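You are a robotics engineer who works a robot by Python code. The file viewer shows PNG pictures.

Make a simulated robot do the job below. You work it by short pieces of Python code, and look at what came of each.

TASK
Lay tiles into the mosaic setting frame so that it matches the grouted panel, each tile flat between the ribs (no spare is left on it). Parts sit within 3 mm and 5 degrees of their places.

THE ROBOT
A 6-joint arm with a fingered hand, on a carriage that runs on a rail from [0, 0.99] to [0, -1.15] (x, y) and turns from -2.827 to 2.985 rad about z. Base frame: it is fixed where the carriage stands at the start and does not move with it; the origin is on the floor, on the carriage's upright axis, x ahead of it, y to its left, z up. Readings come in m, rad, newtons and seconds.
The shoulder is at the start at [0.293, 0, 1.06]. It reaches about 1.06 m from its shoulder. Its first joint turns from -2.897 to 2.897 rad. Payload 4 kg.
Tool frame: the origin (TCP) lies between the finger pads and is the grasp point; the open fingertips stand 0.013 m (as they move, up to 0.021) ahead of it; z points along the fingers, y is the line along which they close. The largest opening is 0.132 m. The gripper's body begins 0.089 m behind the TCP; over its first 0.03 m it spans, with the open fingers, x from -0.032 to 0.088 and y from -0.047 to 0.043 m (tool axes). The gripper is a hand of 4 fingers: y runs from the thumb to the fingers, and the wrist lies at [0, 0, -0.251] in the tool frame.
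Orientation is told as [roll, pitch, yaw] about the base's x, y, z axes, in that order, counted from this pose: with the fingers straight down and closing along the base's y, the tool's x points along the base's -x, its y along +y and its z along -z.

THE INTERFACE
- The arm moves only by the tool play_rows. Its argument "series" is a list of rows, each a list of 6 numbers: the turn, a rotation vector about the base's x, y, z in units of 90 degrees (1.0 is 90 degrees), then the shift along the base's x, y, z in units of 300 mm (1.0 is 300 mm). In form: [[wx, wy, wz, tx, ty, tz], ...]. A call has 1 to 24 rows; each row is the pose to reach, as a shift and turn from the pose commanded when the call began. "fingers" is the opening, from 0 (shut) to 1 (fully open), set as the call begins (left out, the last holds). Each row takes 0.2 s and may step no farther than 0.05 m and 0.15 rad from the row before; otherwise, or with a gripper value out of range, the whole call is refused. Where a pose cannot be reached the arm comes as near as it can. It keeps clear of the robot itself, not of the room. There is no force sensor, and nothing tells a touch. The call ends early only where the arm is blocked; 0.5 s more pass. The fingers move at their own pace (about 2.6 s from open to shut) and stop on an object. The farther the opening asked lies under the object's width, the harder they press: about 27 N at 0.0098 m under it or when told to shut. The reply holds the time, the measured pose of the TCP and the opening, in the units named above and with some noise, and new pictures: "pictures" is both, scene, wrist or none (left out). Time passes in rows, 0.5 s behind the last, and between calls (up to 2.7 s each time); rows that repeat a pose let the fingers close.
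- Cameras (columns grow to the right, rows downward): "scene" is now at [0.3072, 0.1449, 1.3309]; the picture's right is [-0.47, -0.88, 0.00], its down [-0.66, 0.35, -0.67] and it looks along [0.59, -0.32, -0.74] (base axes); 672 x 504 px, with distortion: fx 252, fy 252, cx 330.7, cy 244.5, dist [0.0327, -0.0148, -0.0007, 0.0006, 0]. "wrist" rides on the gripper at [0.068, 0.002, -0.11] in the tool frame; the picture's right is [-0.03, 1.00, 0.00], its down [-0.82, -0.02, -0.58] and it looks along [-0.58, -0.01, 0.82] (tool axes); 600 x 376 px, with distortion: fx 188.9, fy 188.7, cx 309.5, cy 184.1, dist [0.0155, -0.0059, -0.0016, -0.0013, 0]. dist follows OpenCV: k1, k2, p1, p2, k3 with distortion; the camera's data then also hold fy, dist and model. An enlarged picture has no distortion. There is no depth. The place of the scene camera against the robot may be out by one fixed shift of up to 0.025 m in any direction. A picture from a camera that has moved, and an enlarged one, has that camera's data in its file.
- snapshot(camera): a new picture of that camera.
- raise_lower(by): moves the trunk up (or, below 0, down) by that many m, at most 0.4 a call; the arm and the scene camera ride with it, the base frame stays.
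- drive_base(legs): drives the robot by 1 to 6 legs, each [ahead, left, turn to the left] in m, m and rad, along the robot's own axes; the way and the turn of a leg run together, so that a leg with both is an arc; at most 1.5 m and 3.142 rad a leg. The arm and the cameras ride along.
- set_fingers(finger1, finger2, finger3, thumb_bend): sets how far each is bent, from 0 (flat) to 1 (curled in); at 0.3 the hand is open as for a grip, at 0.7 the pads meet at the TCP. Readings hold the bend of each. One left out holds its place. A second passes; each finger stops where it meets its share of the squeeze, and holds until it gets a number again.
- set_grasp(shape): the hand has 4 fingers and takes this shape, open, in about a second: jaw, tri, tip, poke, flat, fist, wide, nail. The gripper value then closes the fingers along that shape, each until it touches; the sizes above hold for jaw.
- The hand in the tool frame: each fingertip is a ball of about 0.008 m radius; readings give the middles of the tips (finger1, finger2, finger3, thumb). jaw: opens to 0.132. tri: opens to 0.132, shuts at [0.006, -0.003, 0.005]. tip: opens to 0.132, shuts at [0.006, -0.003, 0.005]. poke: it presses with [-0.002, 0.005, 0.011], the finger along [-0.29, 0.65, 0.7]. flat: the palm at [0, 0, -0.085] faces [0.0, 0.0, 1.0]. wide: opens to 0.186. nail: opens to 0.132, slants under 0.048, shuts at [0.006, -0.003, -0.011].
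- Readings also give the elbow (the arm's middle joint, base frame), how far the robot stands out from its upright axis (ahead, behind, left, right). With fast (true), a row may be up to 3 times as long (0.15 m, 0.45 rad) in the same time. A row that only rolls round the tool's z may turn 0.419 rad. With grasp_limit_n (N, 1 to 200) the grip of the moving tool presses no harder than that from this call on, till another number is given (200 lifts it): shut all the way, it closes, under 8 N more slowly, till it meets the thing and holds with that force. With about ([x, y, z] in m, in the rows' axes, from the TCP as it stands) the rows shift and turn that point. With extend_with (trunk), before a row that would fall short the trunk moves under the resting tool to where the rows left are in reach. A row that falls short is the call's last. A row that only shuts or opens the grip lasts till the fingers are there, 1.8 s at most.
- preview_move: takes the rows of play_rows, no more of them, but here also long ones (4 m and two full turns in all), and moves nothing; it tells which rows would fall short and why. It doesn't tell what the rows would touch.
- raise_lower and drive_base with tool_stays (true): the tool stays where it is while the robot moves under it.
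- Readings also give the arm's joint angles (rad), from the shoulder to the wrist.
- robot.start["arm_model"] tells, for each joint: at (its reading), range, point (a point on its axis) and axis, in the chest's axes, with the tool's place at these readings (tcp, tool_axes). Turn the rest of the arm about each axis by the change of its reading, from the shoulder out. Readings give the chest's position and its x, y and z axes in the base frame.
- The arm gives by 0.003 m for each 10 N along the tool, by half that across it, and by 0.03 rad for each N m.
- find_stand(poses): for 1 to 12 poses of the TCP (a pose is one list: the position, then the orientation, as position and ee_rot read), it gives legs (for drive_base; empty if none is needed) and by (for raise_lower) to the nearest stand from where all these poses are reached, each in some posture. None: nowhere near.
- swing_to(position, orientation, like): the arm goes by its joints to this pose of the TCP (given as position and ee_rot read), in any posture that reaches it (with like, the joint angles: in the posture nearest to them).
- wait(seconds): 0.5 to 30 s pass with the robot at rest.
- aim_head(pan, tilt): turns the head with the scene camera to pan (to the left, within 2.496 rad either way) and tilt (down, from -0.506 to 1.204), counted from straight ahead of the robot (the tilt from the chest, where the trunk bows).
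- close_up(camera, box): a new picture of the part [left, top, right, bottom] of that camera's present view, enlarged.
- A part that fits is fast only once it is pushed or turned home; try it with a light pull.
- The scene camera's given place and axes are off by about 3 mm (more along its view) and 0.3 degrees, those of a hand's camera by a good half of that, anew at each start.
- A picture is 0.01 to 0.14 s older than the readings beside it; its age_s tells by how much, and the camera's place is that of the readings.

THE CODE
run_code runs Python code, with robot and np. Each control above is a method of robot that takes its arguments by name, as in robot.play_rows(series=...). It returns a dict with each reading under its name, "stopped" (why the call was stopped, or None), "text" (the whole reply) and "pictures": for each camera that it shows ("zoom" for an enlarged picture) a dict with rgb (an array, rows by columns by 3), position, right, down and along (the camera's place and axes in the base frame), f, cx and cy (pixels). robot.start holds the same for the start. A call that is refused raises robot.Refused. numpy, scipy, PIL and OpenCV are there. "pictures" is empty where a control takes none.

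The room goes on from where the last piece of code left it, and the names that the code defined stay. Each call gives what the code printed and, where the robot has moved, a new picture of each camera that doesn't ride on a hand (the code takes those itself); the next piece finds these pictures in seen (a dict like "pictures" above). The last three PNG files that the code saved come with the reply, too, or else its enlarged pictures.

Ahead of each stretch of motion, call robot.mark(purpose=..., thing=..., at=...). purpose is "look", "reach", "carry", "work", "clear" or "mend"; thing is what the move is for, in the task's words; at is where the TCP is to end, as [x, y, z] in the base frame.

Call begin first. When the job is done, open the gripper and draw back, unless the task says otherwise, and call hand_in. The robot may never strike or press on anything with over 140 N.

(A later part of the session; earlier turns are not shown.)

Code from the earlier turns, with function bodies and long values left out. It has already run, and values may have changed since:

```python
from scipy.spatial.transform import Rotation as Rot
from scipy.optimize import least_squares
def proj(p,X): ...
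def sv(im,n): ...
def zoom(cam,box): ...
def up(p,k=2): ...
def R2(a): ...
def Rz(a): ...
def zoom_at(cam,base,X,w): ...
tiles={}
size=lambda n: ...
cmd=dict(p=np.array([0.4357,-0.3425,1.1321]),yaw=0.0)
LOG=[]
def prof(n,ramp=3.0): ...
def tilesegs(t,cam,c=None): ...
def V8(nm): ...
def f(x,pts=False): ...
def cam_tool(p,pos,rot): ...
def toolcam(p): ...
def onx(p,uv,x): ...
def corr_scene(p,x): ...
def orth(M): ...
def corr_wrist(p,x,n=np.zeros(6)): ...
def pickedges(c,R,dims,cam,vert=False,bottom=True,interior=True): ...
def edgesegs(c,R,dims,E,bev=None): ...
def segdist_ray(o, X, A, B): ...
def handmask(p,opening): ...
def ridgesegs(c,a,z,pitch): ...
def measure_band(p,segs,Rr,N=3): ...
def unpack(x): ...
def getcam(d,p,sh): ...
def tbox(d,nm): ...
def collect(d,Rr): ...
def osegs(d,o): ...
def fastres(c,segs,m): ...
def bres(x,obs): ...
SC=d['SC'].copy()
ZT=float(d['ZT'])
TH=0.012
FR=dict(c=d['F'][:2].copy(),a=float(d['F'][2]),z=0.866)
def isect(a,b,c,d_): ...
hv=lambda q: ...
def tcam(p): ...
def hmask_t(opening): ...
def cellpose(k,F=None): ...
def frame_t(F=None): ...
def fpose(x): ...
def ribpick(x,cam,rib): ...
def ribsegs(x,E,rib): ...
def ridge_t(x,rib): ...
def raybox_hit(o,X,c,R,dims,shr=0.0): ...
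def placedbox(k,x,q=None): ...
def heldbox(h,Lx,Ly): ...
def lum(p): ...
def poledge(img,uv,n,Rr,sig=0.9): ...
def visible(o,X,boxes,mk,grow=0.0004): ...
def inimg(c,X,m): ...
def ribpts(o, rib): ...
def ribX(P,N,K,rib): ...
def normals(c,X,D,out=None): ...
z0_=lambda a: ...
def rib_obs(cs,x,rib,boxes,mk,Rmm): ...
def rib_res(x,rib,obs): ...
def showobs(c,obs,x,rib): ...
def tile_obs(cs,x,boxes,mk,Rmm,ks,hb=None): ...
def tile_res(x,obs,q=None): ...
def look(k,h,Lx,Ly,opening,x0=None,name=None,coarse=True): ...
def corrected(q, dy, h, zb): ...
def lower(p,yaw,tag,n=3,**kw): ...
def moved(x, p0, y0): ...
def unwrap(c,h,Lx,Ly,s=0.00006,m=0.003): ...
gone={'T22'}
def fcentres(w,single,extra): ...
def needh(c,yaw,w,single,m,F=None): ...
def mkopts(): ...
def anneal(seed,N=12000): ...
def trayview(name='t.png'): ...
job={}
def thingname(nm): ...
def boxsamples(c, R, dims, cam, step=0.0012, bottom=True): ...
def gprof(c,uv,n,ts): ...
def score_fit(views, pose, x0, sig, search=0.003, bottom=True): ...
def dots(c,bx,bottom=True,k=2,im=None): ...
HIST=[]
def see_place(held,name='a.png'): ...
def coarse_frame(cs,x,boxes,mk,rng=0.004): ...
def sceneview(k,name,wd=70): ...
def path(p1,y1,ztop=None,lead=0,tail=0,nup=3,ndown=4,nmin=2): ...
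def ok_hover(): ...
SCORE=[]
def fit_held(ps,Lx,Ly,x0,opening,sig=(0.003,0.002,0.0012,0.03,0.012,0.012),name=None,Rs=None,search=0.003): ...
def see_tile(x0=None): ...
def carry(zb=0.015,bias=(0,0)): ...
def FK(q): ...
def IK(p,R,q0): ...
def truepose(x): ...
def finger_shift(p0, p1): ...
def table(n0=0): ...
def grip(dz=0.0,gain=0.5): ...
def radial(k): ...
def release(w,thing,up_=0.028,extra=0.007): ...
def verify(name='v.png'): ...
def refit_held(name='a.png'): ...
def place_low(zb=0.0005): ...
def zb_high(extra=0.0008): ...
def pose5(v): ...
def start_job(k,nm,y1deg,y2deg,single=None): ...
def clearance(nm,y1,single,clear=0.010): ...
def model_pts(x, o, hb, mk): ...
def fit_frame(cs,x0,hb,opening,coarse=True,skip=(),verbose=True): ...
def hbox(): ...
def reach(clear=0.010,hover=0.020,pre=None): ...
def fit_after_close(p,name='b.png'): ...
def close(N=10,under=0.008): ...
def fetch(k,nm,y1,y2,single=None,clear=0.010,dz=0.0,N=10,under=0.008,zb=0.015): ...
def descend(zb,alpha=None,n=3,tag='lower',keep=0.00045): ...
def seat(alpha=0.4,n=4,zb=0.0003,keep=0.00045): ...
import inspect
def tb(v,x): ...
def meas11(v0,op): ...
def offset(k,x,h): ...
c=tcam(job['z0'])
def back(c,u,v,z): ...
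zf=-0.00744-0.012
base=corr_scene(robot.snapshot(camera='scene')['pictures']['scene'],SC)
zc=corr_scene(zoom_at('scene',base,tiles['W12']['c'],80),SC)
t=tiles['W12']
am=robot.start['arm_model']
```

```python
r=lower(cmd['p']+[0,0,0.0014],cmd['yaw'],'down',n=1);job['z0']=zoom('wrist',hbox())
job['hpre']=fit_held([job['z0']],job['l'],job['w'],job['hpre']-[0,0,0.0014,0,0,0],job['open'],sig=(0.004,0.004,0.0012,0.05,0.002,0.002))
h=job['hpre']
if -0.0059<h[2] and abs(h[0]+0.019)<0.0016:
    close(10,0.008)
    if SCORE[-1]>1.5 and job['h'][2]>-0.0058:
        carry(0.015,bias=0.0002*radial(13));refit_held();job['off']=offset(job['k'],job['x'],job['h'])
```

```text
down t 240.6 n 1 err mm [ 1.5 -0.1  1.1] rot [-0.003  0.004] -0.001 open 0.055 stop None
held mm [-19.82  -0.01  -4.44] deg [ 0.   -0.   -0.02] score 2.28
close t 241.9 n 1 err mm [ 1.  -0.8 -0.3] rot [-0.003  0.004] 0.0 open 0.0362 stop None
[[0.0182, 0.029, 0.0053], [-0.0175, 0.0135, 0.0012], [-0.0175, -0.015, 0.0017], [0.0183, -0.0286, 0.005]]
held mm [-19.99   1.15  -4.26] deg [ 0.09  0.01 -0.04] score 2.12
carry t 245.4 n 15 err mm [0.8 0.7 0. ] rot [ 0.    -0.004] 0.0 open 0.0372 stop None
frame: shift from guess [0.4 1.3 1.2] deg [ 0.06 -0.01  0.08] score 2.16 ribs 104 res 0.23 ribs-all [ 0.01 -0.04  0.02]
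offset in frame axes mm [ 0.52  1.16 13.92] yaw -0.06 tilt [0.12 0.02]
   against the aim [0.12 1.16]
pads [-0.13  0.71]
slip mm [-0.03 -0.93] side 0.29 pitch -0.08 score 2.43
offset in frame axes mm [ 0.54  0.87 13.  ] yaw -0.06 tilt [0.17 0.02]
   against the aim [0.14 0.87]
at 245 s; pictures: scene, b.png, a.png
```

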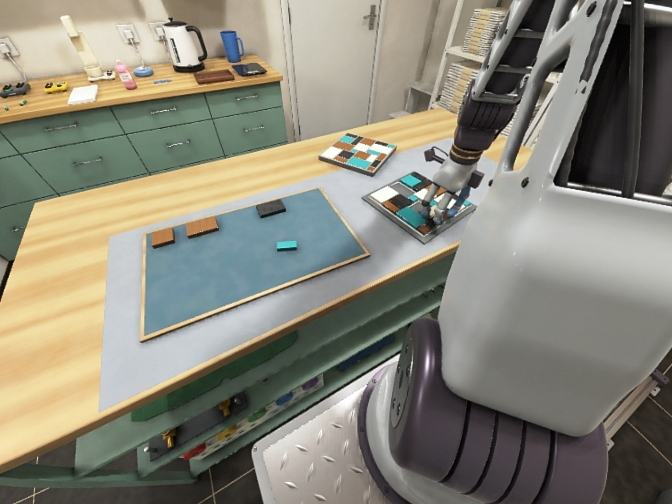

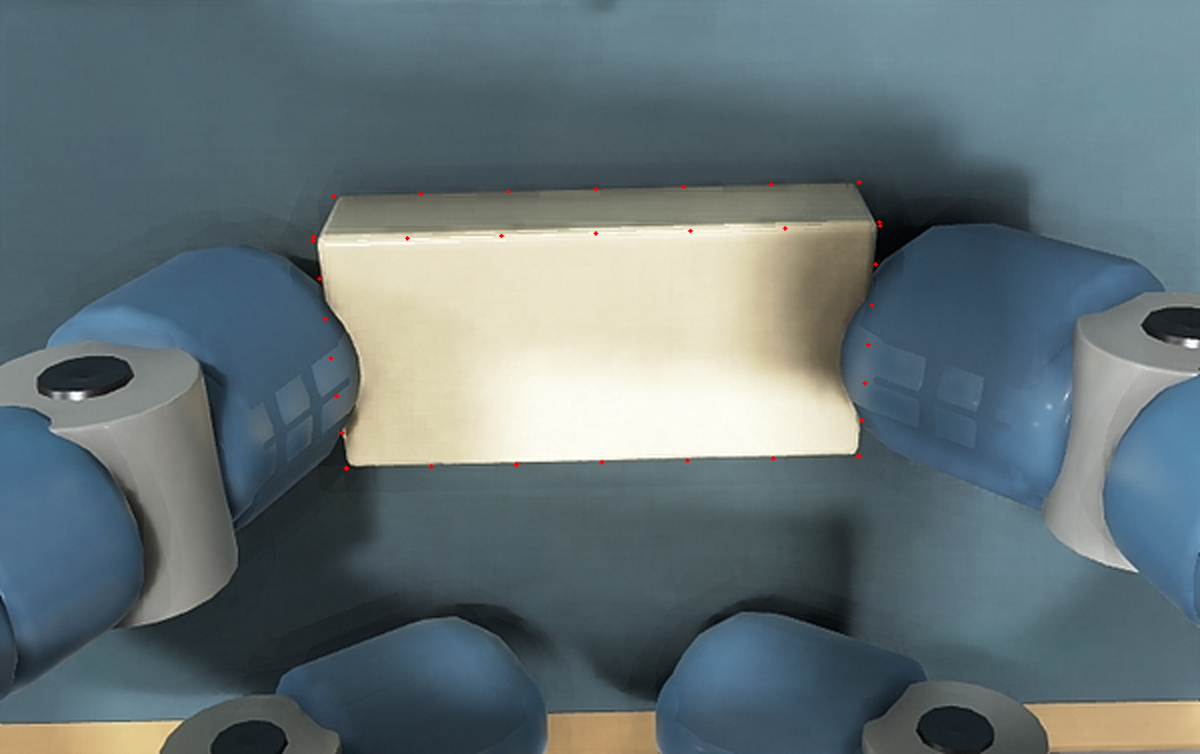

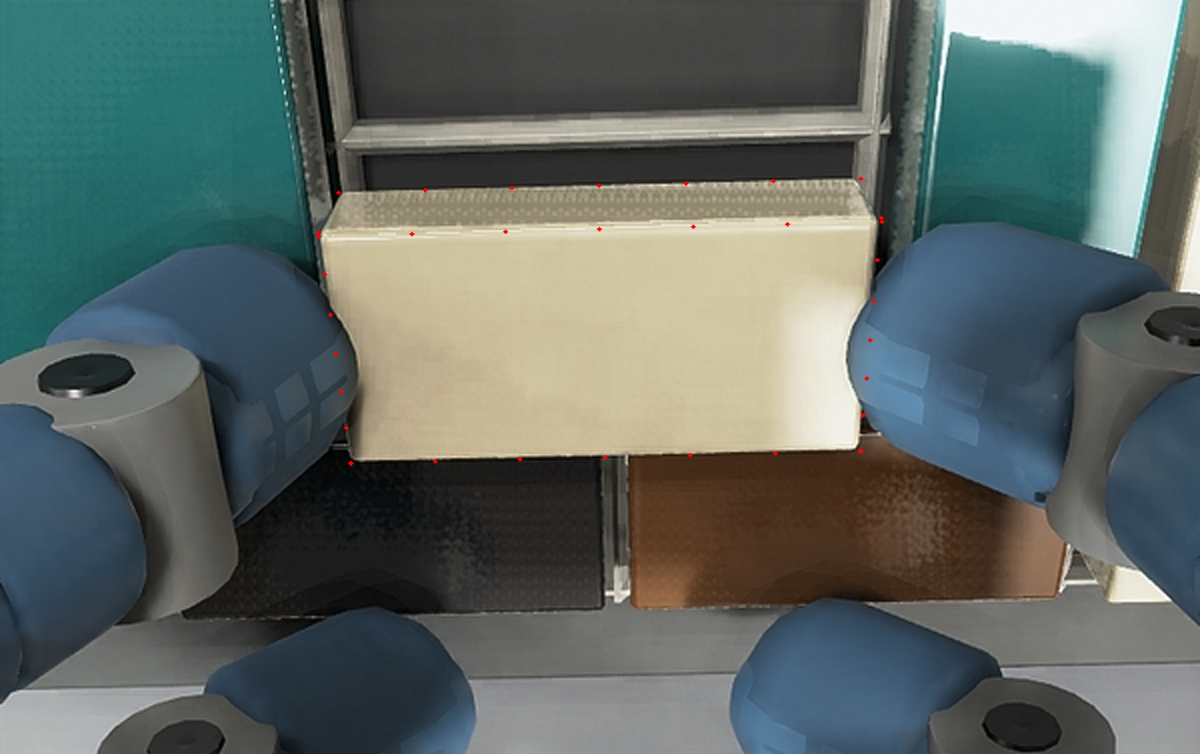

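```python
print(zb_high(0.0006));descend(zb_high(0.0006),n=3,keep=0.0007);see_place(False)
```

```text
0.008412533198136375
step mm [ 0.46 -0.2  -5.05] 0.0
lower t 246.5 n 3 err mm [ 1.7 -0.5  0.5] rot [ 0.001 -0.002] 0.0 open 0.0365 stop None
frame: shift from guess [ 0.  -1.3 -1.5] deg [ 0.01 -0.07  0.02] score 2.13 ribs 111 res 0.23 ribs-all [ 0.01 -0.04  0.05]
offset in frame axes mm [ 0.98 -0.7   9.46] yaw -0.06 tilt [0.18 0.09]
   against the aim [ 0.58 -0.7 ]
at 246 s; pictures: scene, a.png
```

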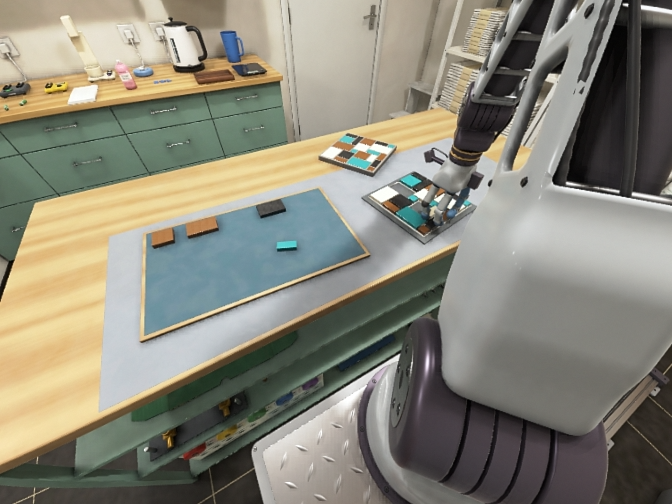

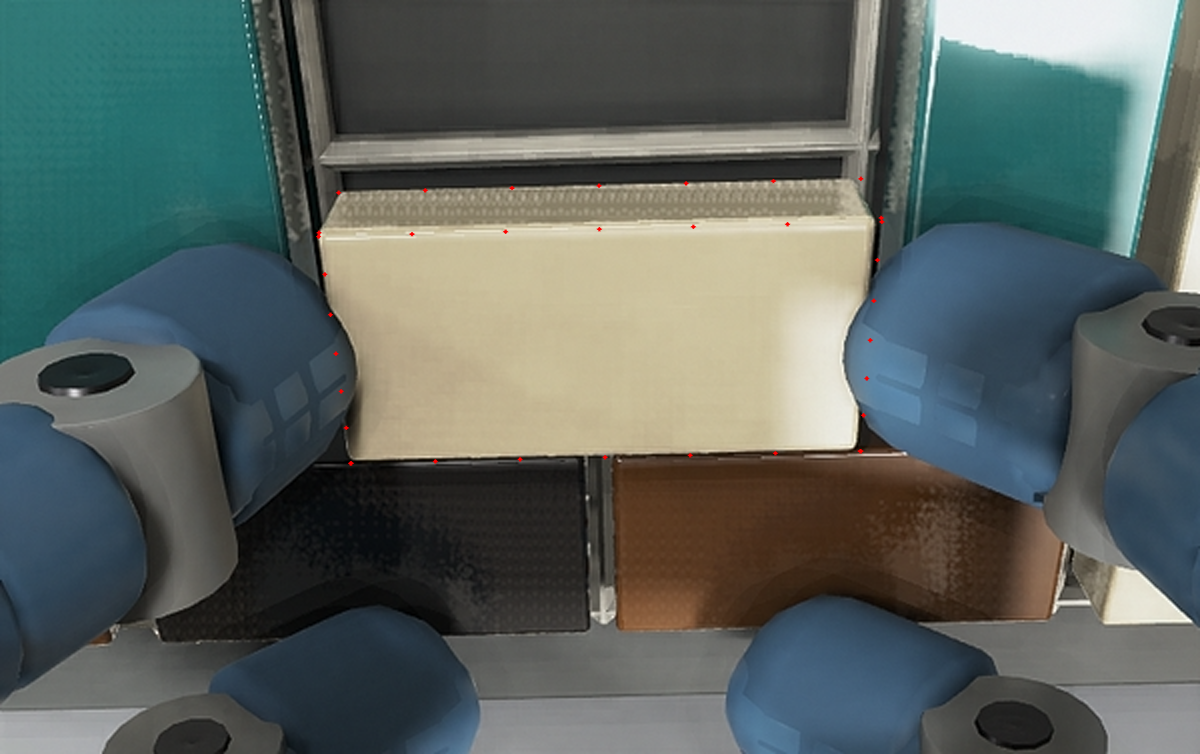

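```python
refit_held();job['off']=offset(13,job['x'],job['h']);q=job['off'][0]
d=R2(FR['a'])@(-0.6*q[:2]);r=lower(cmd['p']+np.r_[d,-(q[2]-zb_high(0.0006))],cmd['yaw'],'lower',n=1);see_place(False);refit_held();job['off']=offset(13,job['x'],job['h']);print(zb_high(0))
```

```text
pads [-0.22  0.49]
slip mm [-0.02 -0.18] side -0.15 pitch -0.16 score 2.42
offset in frame axes mm [ 0.98 -0.54  9.28] yaw -0.06 tilt [0.27 0.09]
   against the aim [ 0.58 -0.54]
lower t 247.2 n 1 err mm [ 1.5 -0.9  2.2] rot [ 0.003 -0.001] -0.001 open 0.0384 stop None
frame: shift from guess [ 0.3  0.1 -0.7] deg [-0.   -0.05 -0.03] score 2.09 ribs 101 res 0.15 ribs-all [ 0.02 -0.01  0.03]
offset in frame axes mm [ 0.95 -0.08  8.89] yaw -0.06 tilt [0.23 0.14]
   against the aim [ 0.55 -0.08]
pads [0.27 0.97]
slip mm [-0.01  0.4 ] side 0.49 pitch -0.26 score 2.38
offset in frame axes mm [ 0.94 -0.57  9.29] yaw -0.06 tilt [0.33 0.14]
   against the aim [ 0.54 -0.57]
0.008033113567717711
at 247 s; pictures: scene, a.png
```

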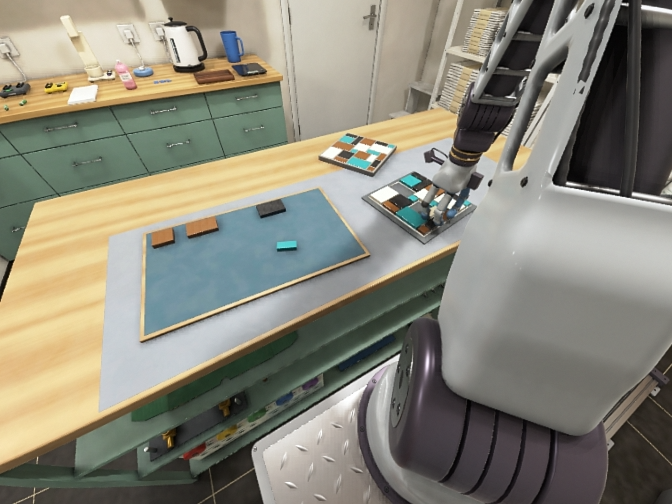

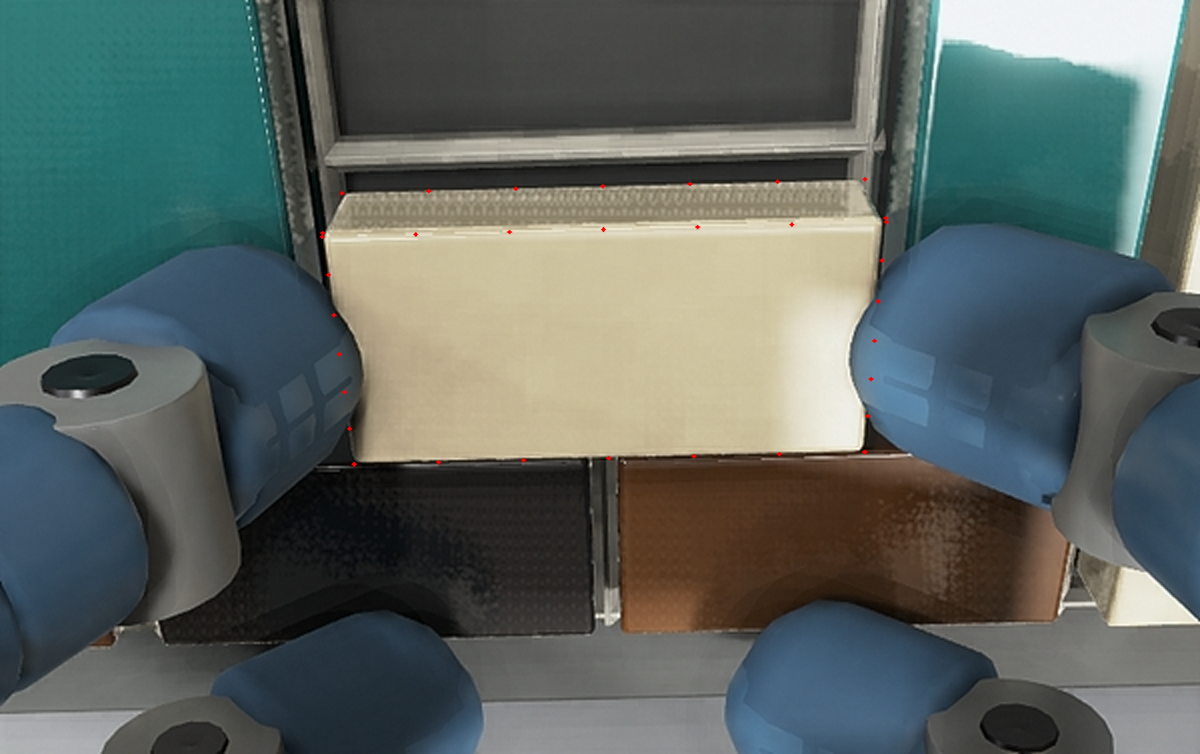

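```python
r=lower(cmd['p']+[0,0,0.0014],cmd['yaw'],'lower',n=1);see_place(False);refit_held();job['off']=offset(13,job['x'],job['h']);print(r['fingertips'])
```

```text
lower t 248.1 n 1 err mm [ 1.7 -0.5  0.2] rot [ 0.002 -0.001] -0.001 open 0.0385 stop None
frame: shift from guess [-0.1  0.1  0.8] deg [-0.01  0.01 -0.01] score 2.17 ribs 107 res 0.22 ribs-all [ 0.01 -0.04 -0.01]
offset in frame axes mm [ 0.84 -0.45  9.85] yaw -0.05 tilt [0.31 0.13]
   against the aim [ 0.44 -0.45]
pads [-0.22  1.24]
slip mm [-0.02 -0.58] side -0.62 pitch -0.35 score 2.39
offset in frame axes mm [0.83 0.17 9.28] yaw -0.05 tilt [0.4  0.13]
   against the aim [0.43 0.17]
[[0.0185, 0.0302, 0.0056], [-0.0176, 0.0252, 0.0053], [-0.0176, -0.0249, 0.0049], [0.0185, -0.0286, 0.0064]]
at 248 s; pictures: scene, a.png
```

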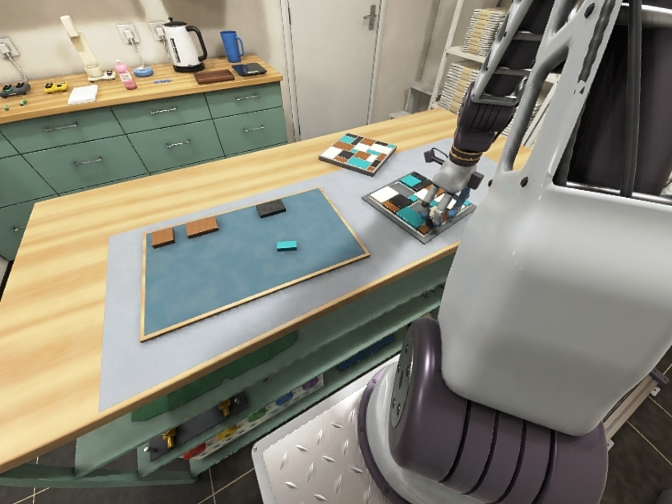

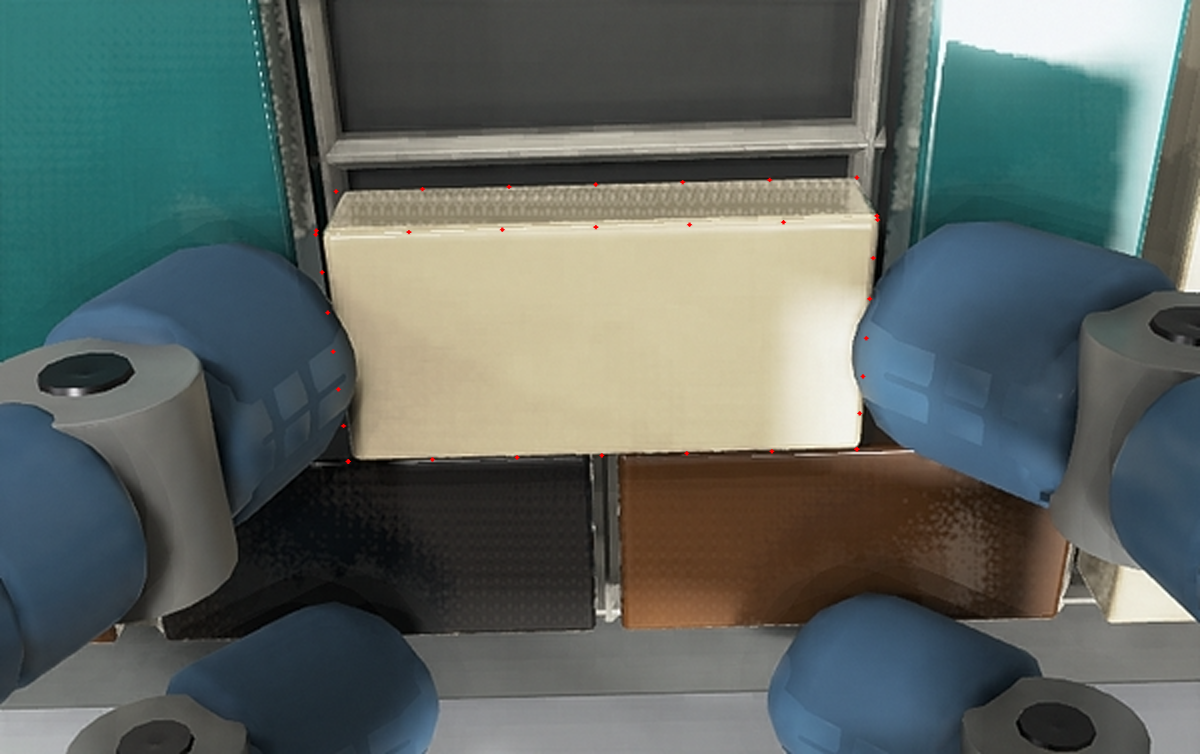

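```python
release(job['w'],job['thing'],up_=0.02);verify()
```

```text
release t 250.2 n 4 err mm [-0.7 -0.2  1.3] rot [ 0.002 -0.003] -0.001 open 0.0519 stop None
frame: shift from guess [-1.1  0.6  0.9] deg [0.05 0.06 0.03] score 2.11 ribs 138 res 0.35 ribs-all [ 0.   -0.04 -0.31]
cell 13 tile at mm [0.15 0.07] deg -0.14 score 2.2
at 250 s; pictures: scene, v.png, s.png
```

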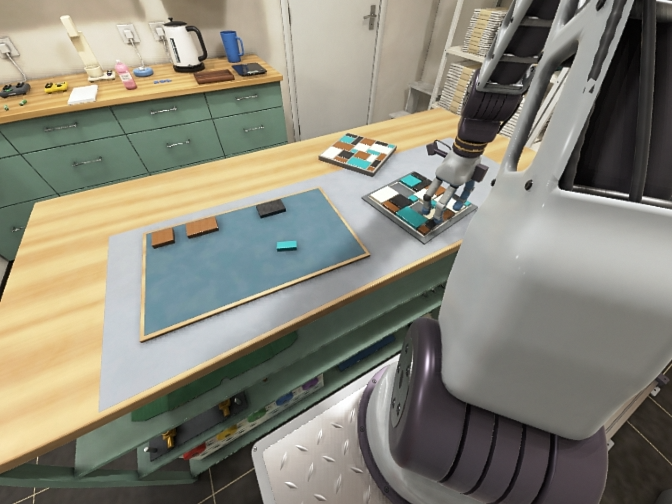

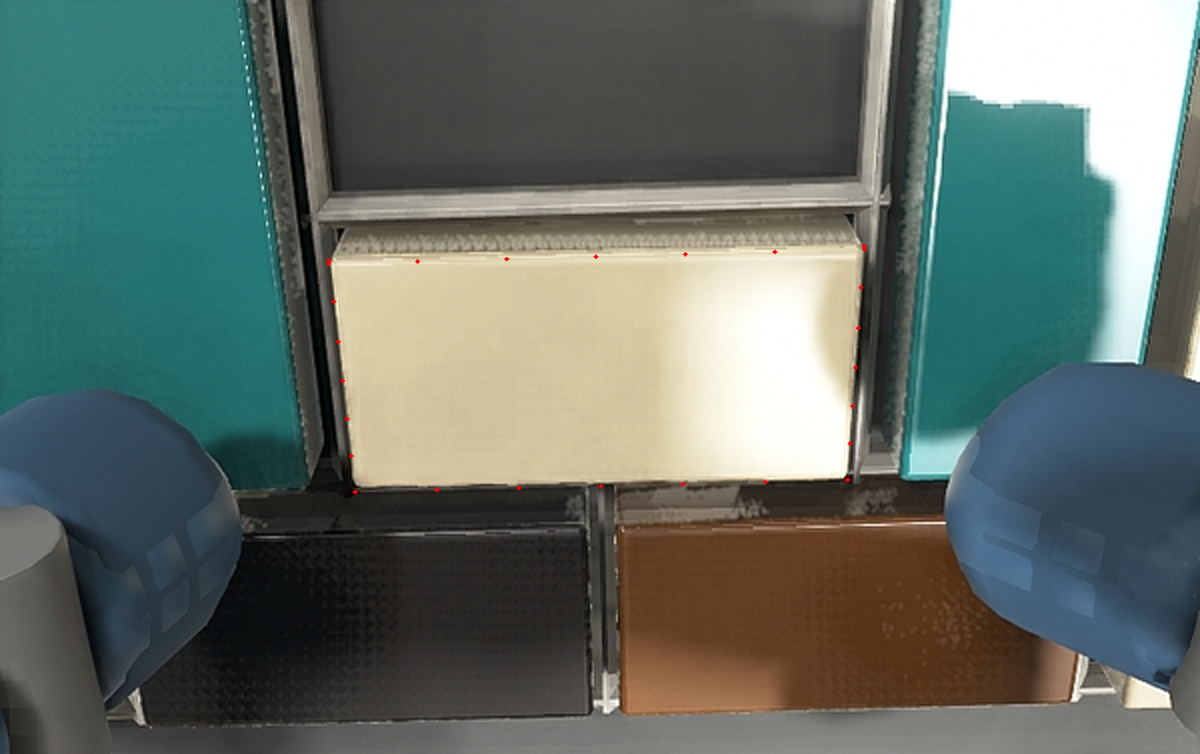

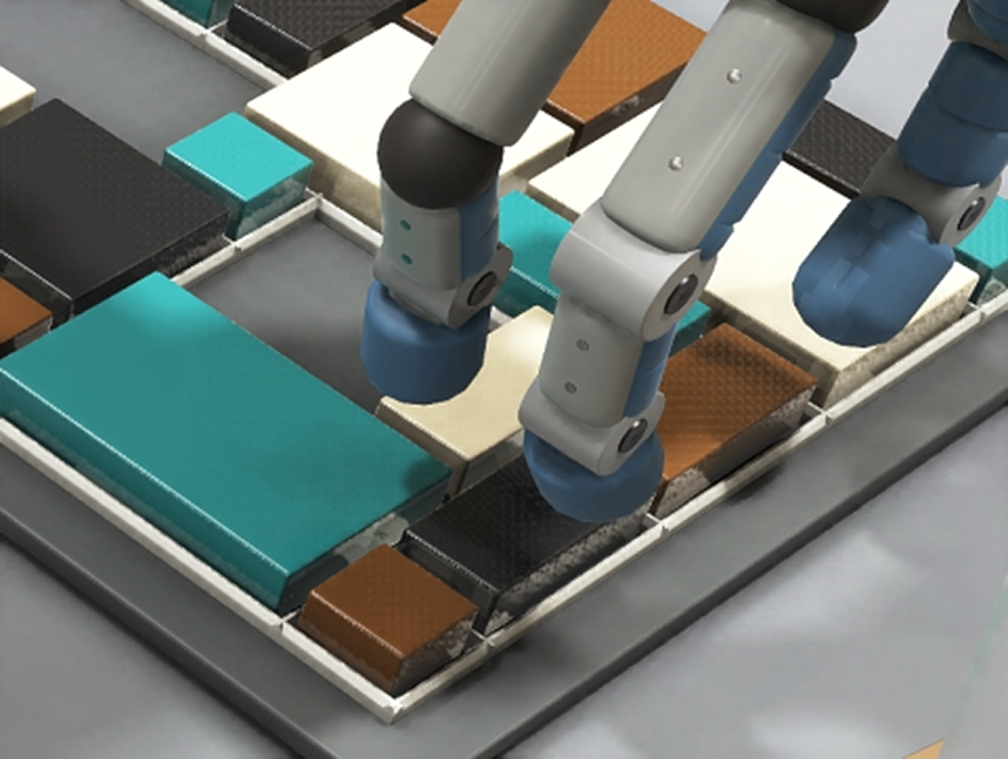

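```python
def fetch(k,nm,y1,y2,single=None,clear=0.010,dz=0.0,N=10,under=0.008,zb=0.015):
    start_job(k,nm,y1,y2,single);reach(clear)
    if not ok_hover(): print('STOP at hover');return False
    grip(dz)
    if (job['single'] and abs(job['hpre'][0]+0.019)>0.0018) or job['hpre'][2]<-0.0059:
        sv(dots(tcam(job['z0']),heldbox(job['hpre'],job['l'],job['w'])),'b.png');print('STOP before close');return False
    close(N,under);h=job['h']
    if SCORE[-1]<1.5 or abs(h[2]-job['hpre'][2])>0.003 or h[2]<-0.0058: print('STOP after close');return False
    carry(zb,bias=0.0002*radial(k));refit_held();job['off']=offset(job['k'],job['x'],job['h']);return True
ok=fetch(2,'Br23',-183,-81,True,dz=-0.0005,N=16,under=0.012,zb=0.016);print(ok)
```

```text
reach t 253.7 n 16 err mm [ 0.8 -0.2 -0.2] rot [0.002 0.003] 0.003 open 0.0806 stop None
held mm [-19.     1.32 -26.01] deg [-0.48 -0.   -0.01] score 2.0
down t 254.8 n 3 err mm [ 1.8 -0.6  2.5] rot [-0.003  0.005] -0.0 open 0.0806 stop None
held mm [-19.14   1.72  -5.84] deg [0.17 0.01 0.  ] score 2.03
close t 256.1 n 1 err mm [ 2.  -0.4  2.5] rot [-0.003  0.005] -0.002 open 0.0551 stop None
[[0.0181, 0.0422, 0.0051], [-0.0183, 0.0208, 0.0015], [-0.0178, -0.0204, 0.002], [0.0181, -0.0399, 0.005]]
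held mm [-18.98   1.73  -5.55] deg [0.28 0.04 0.07] score 1.88
carry t 260.3 n 19 err mm [-1.3  1.5  0.2] rot [-0.004 -0.002] 0.003 open 0.0585 stop None
frame: shift from guess [0.2 1.4 1.3] deg [-0.07  0.14 -0.04] score 2.22 ribs 117 res 0.14 ribs-all [-0.03 -0.05  0.15]
offset in frame axes mm [-1.23  0.15 14.59] yaw 0.07 tilt [ 0.09 -0.11]
   against the aim [-1.63  0.15]
pads [ 2.37 -1.52]
slip mm [-0.01 -0.56] side 0.0 pitch 0.32 score 0.48
offset in frame axes mm [-1.23  0.22 14.03] yaw 0.07 tilt [ 0.09 -0.36]
   against the aim [-1.63  0.22]
True
at 260 s; pictures: scene, h.png, b.png, a.png
```

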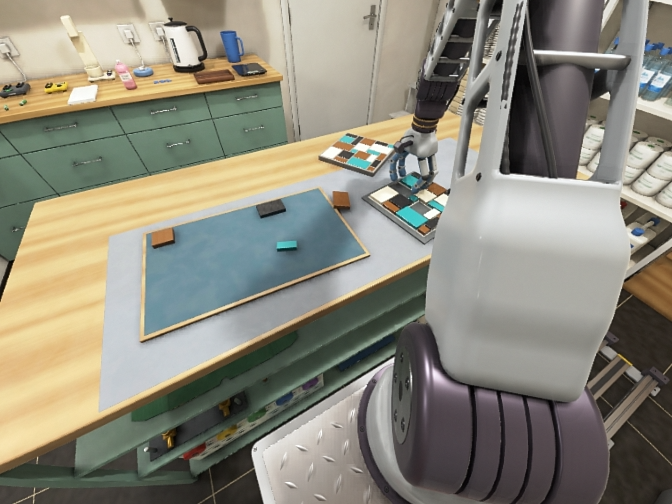

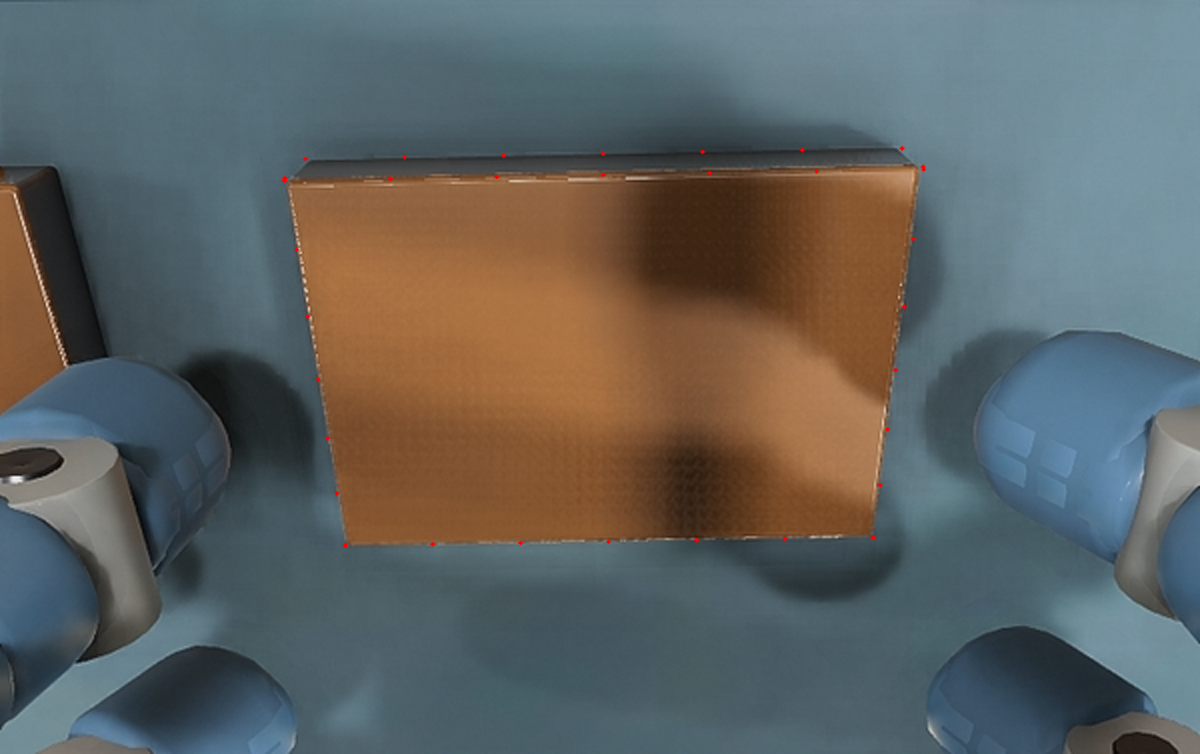

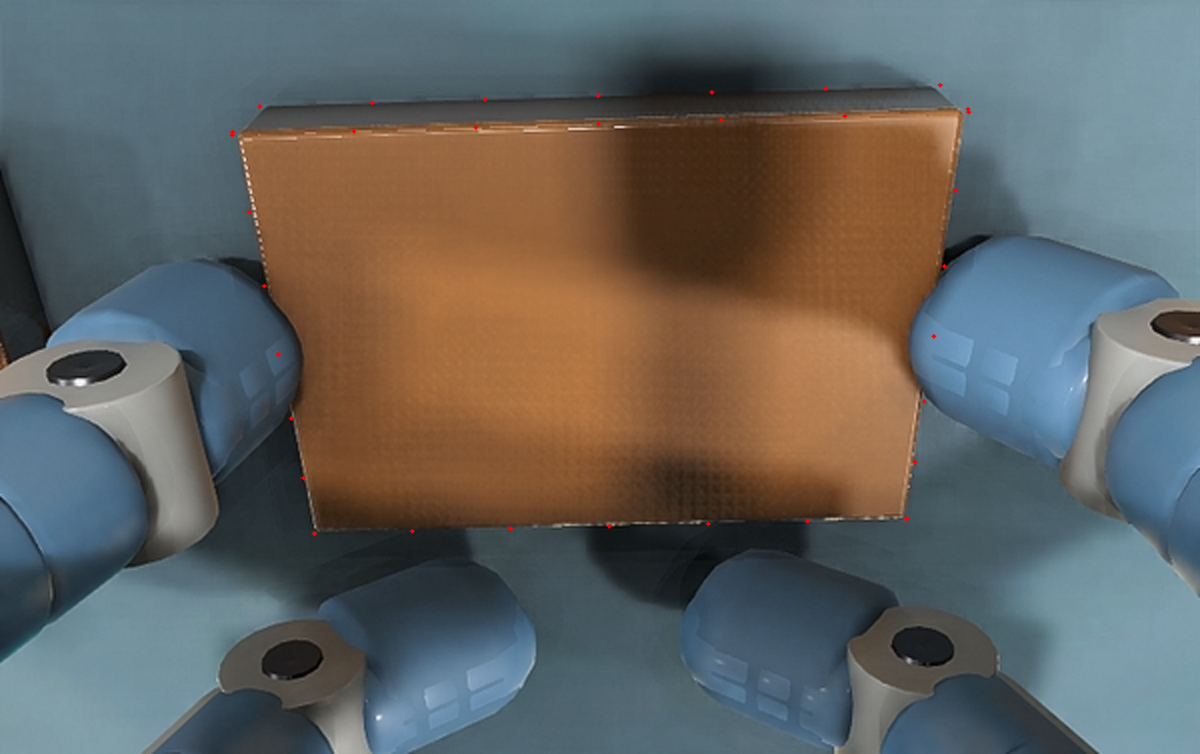

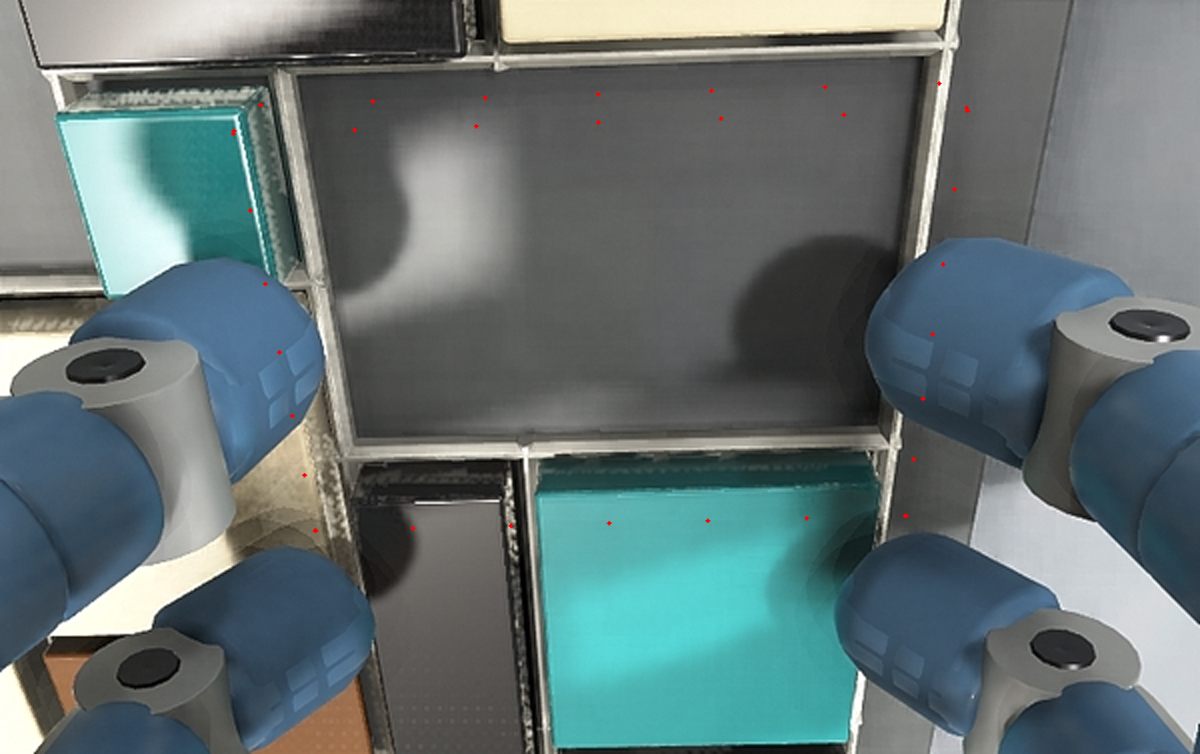

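```python
HIST.pop()
base=corr_scene(robot.snapshot(camera='scene')['pictures']['scene'],SC)
zc=corr_scene(zoom('scene',[305,172,381,229]),SC);sv(up(zc,1.6),'s.png');trayview()
print(tiles['Br23'])
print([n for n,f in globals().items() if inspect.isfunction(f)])
w=robot.snapshot(camera='wrist')['pictures']['wrist'];sv(up(w,2),'w.png')
```

```text
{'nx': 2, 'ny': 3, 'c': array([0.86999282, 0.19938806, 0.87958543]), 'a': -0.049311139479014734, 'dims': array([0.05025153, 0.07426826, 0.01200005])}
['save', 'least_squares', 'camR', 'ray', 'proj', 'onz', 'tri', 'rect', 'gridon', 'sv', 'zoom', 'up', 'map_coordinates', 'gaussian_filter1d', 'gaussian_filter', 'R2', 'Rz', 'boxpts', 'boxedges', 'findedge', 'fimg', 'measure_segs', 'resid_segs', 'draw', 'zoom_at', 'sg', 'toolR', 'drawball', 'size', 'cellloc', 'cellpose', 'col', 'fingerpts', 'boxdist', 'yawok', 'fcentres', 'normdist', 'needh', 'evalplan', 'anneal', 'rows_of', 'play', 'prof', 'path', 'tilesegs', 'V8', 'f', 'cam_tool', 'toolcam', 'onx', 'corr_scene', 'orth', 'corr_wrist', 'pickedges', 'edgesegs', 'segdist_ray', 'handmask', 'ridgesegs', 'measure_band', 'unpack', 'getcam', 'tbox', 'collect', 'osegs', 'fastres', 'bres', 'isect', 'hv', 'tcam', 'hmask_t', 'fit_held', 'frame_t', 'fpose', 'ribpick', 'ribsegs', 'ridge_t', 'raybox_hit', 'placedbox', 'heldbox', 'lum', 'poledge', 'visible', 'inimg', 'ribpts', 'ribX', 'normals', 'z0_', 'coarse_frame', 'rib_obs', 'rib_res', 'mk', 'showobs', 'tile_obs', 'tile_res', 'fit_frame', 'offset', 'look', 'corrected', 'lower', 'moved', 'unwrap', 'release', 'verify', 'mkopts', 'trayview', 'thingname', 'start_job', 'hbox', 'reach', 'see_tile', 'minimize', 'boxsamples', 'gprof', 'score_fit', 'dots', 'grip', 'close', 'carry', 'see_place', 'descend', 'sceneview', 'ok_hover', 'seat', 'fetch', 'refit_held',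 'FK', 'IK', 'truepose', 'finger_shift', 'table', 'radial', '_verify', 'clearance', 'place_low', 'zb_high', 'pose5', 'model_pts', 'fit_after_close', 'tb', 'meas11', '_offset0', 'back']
at 260 s; pictures: s.png, t.png, w.png
```

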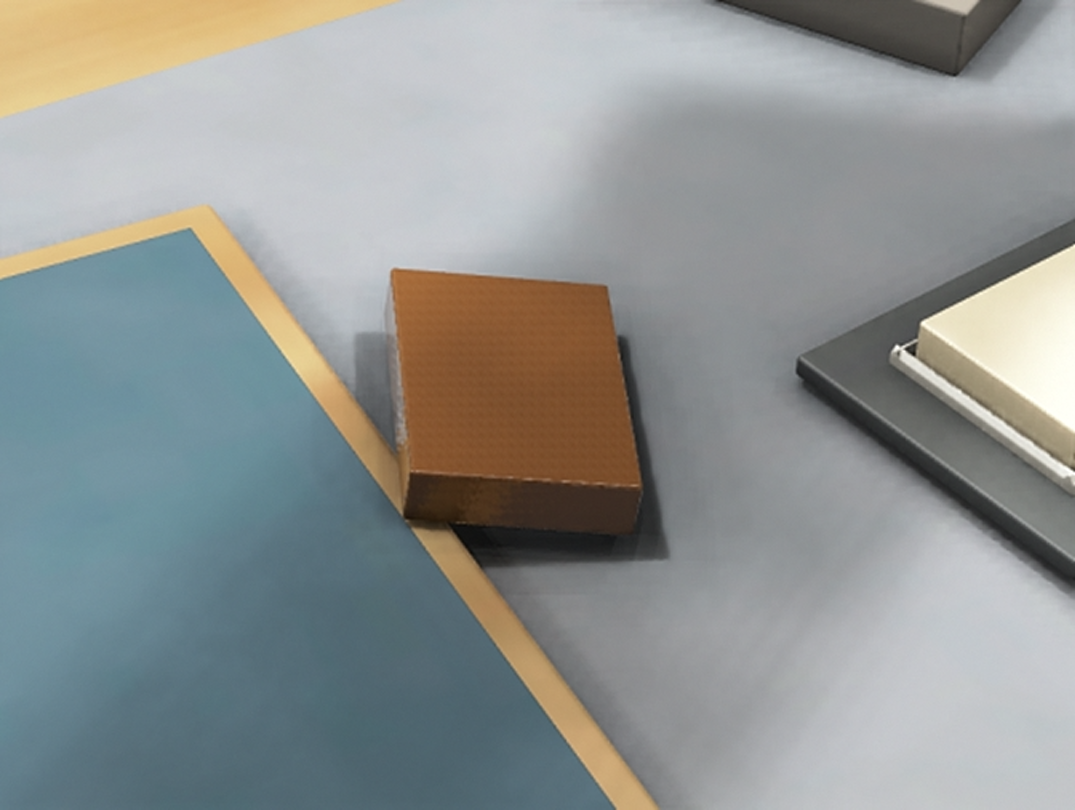

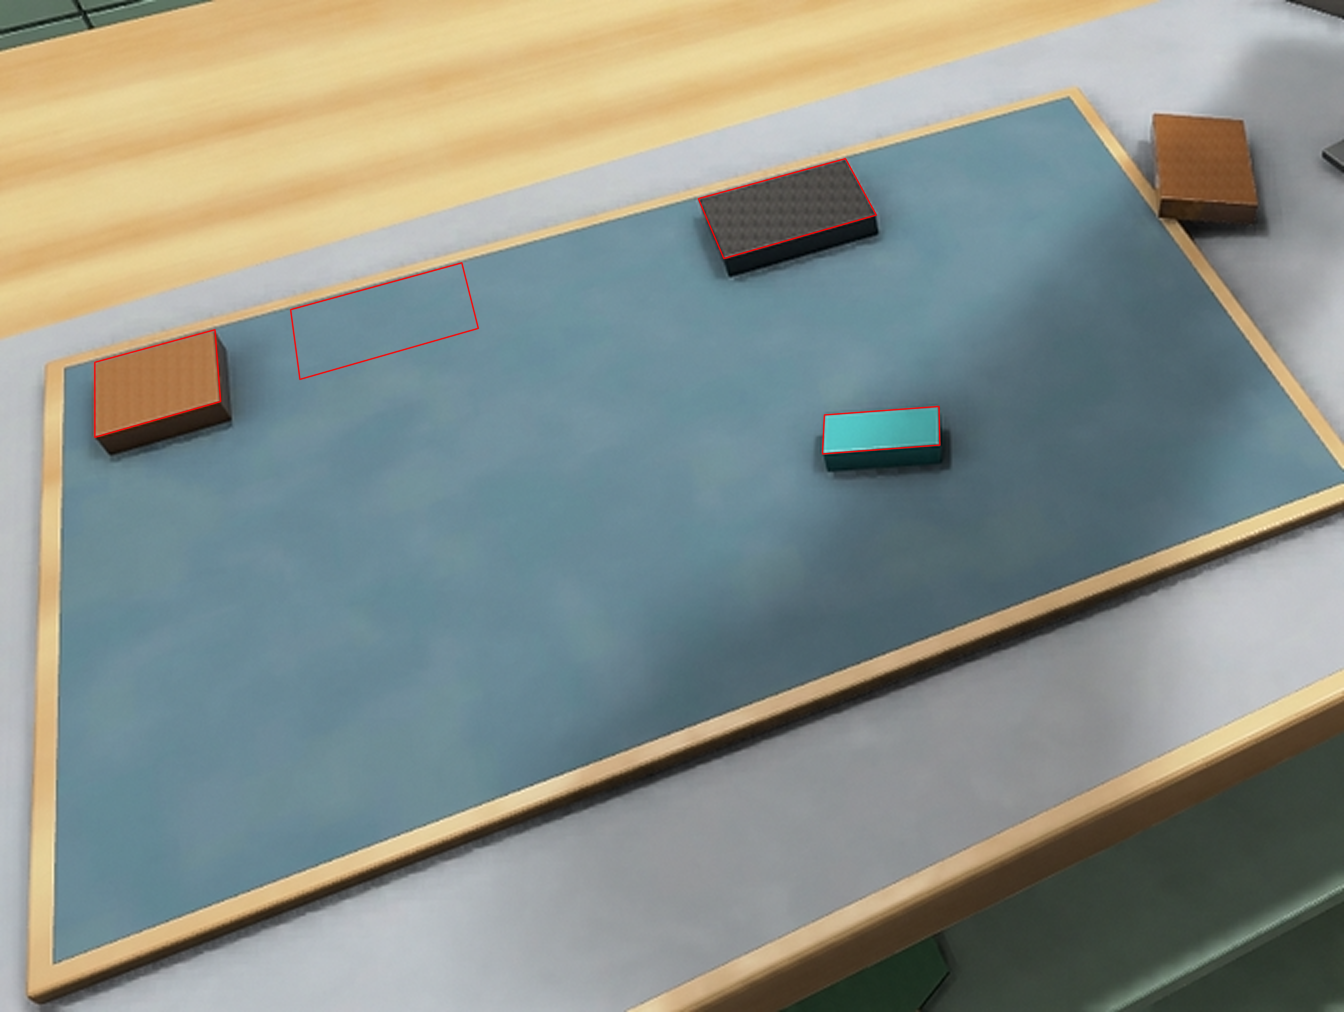

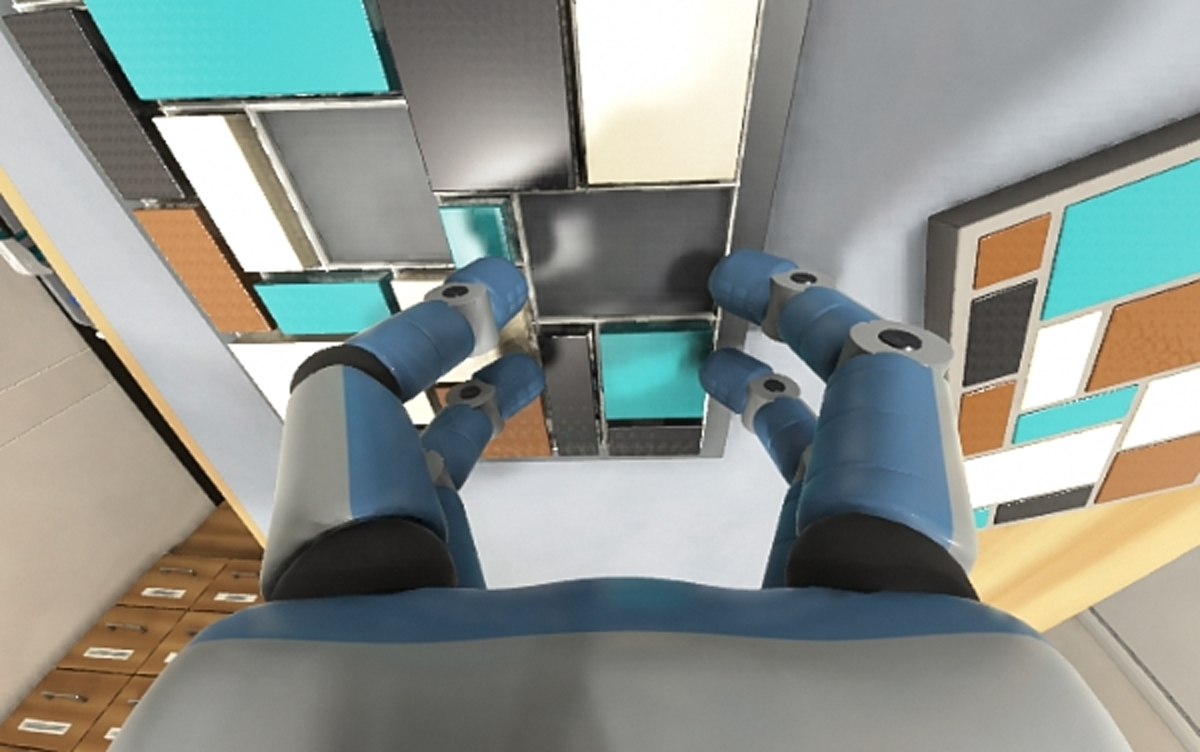

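```python
zc=corr_scene(zoom('scene',[322,184,362,214]),SC);z0=corr_scene(zoom('scene',[305,172,381,229]),SC)
pix=(np.array([(393,268),(609,286),(641,487),(410,472),(405,518),(636,534)])+0.5)/1.6-0.5
# tile axes: y along the long side (far = +y), x along the short side (right = +x)
a_,b_=0.0226,0.0351
L=np.array([(-a_,b_,0),(a_,b_,0),(a_,-b_,0),(-a_,-b_,0),(-a_,-b_,-TH),(a_,-b_,-TH)])
def Rt_(v): return Rot.from_euler('xyz',v[3:6]).as_matrix()
allb=np.array([(sx*0.023,sy*0.0355,-TH) for sx in(-1,1) for sy in(-1,1)])
for zm in (0.860,0.8615,0.863):
    f_=lambda v:np.r_[(proj(z0,L@Rt_(v).T+v[:3])-pix).ravel(),((allb@Rt_(v).T+v[:3])[:,2].min()-zm)/0.0003]
    s=least_squares(f_,[0.8,-0.17,0.878,0,0,np.radians(-115)],x_scale=[.001]*3+[.02]*3)
    print(zm,s.x[:3].round(4),np.degrees(s.x[3:]).round(2),'res',np.abs(s.fun).max().round(2),((allb@Rt_(s.x).T+s.x[:3])[:,2]*1000).round(1))
    if zm==0.8615: VB=s.x.copy()
sv(dots(zc,(VB[:3],Rt_(VB),(0.046,0.071,TH))),'s.png')
# heights of the mat and the rim from corner edges
def pt(c,u,v,z): 
    d=c['along']+c['right']*((u+.5)/1.6-.5-c['cx'])/c['f']+c['down']*((v+.5)/1.6-.5-c['cy'])/c['f'];return c['position']+d*(z-c['position'][2])/d[2]
A=pt(z0,799,359,0.866);print(A,[ (z,(proj(z0,np.r_[A[:2],z])*1.6).round(1)) for z in(0.862,0.861,0.860)])
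print('rim',pt(z0,210,207,0.8676),pt(z0,660,808,0.8676),pt(z0,190,228,0.8676),pt(z0,617,808,0.8676))
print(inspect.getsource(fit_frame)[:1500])
```

```text
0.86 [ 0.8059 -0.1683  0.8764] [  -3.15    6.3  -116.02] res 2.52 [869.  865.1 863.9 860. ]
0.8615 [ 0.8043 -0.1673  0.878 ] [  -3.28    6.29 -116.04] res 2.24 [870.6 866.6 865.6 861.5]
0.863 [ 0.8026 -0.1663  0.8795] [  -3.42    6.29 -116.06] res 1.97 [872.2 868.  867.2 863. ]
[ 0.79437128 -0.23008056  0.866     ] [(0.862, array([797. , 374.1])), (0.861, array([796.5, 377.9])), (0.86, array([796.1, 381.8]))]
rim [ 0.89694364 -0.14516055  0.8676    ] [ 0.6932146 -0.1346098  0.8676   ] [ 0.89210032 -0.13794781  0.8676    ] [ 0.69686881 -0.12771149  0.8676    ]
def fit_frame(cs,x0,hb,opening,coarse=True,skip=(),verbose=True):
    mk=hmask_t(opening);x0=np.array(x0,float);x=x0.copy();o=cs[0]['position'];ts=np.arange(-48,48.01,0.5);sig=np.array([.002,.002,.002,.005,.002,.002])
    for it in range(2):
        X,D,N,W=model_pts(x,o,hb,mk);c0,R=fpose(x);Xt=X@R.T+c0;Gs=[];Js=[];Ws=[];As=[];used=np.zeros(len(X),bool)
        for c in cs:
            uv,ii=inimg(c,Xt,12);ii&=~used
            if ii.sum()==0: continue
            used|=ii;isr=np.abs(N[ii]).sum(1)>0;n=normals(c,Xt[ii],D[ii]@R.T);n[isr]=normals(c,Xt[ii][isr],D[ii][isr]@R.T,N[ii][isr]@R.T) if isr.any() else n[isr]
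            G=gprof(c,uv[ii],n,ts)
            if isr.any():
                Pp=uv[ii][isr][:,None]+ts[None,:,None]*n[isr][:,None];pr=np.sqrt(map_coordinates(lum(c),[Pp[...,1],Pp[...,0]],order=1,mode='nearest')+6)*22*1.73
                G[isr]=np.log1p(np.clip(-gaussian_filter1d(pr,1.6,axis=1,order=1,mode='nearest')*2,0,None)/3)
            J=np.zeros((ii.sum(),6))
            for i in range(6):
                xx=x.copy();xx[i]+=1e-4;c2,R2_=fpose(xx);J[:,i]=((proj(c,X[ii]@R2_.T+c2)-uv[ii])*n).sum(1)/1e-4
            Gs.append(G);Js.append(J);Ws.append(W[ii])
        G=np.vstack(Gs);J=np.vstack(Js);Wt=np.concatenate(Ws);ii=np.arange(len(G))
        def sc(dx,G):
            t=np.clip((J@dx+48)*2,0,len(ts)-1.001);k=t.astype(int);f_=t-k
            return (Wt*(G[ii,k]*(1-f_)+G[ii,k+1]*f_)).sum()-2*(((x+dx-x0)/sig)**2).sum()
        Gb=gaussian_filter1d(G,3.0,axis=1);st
at 260 s; pictures: s.png
```

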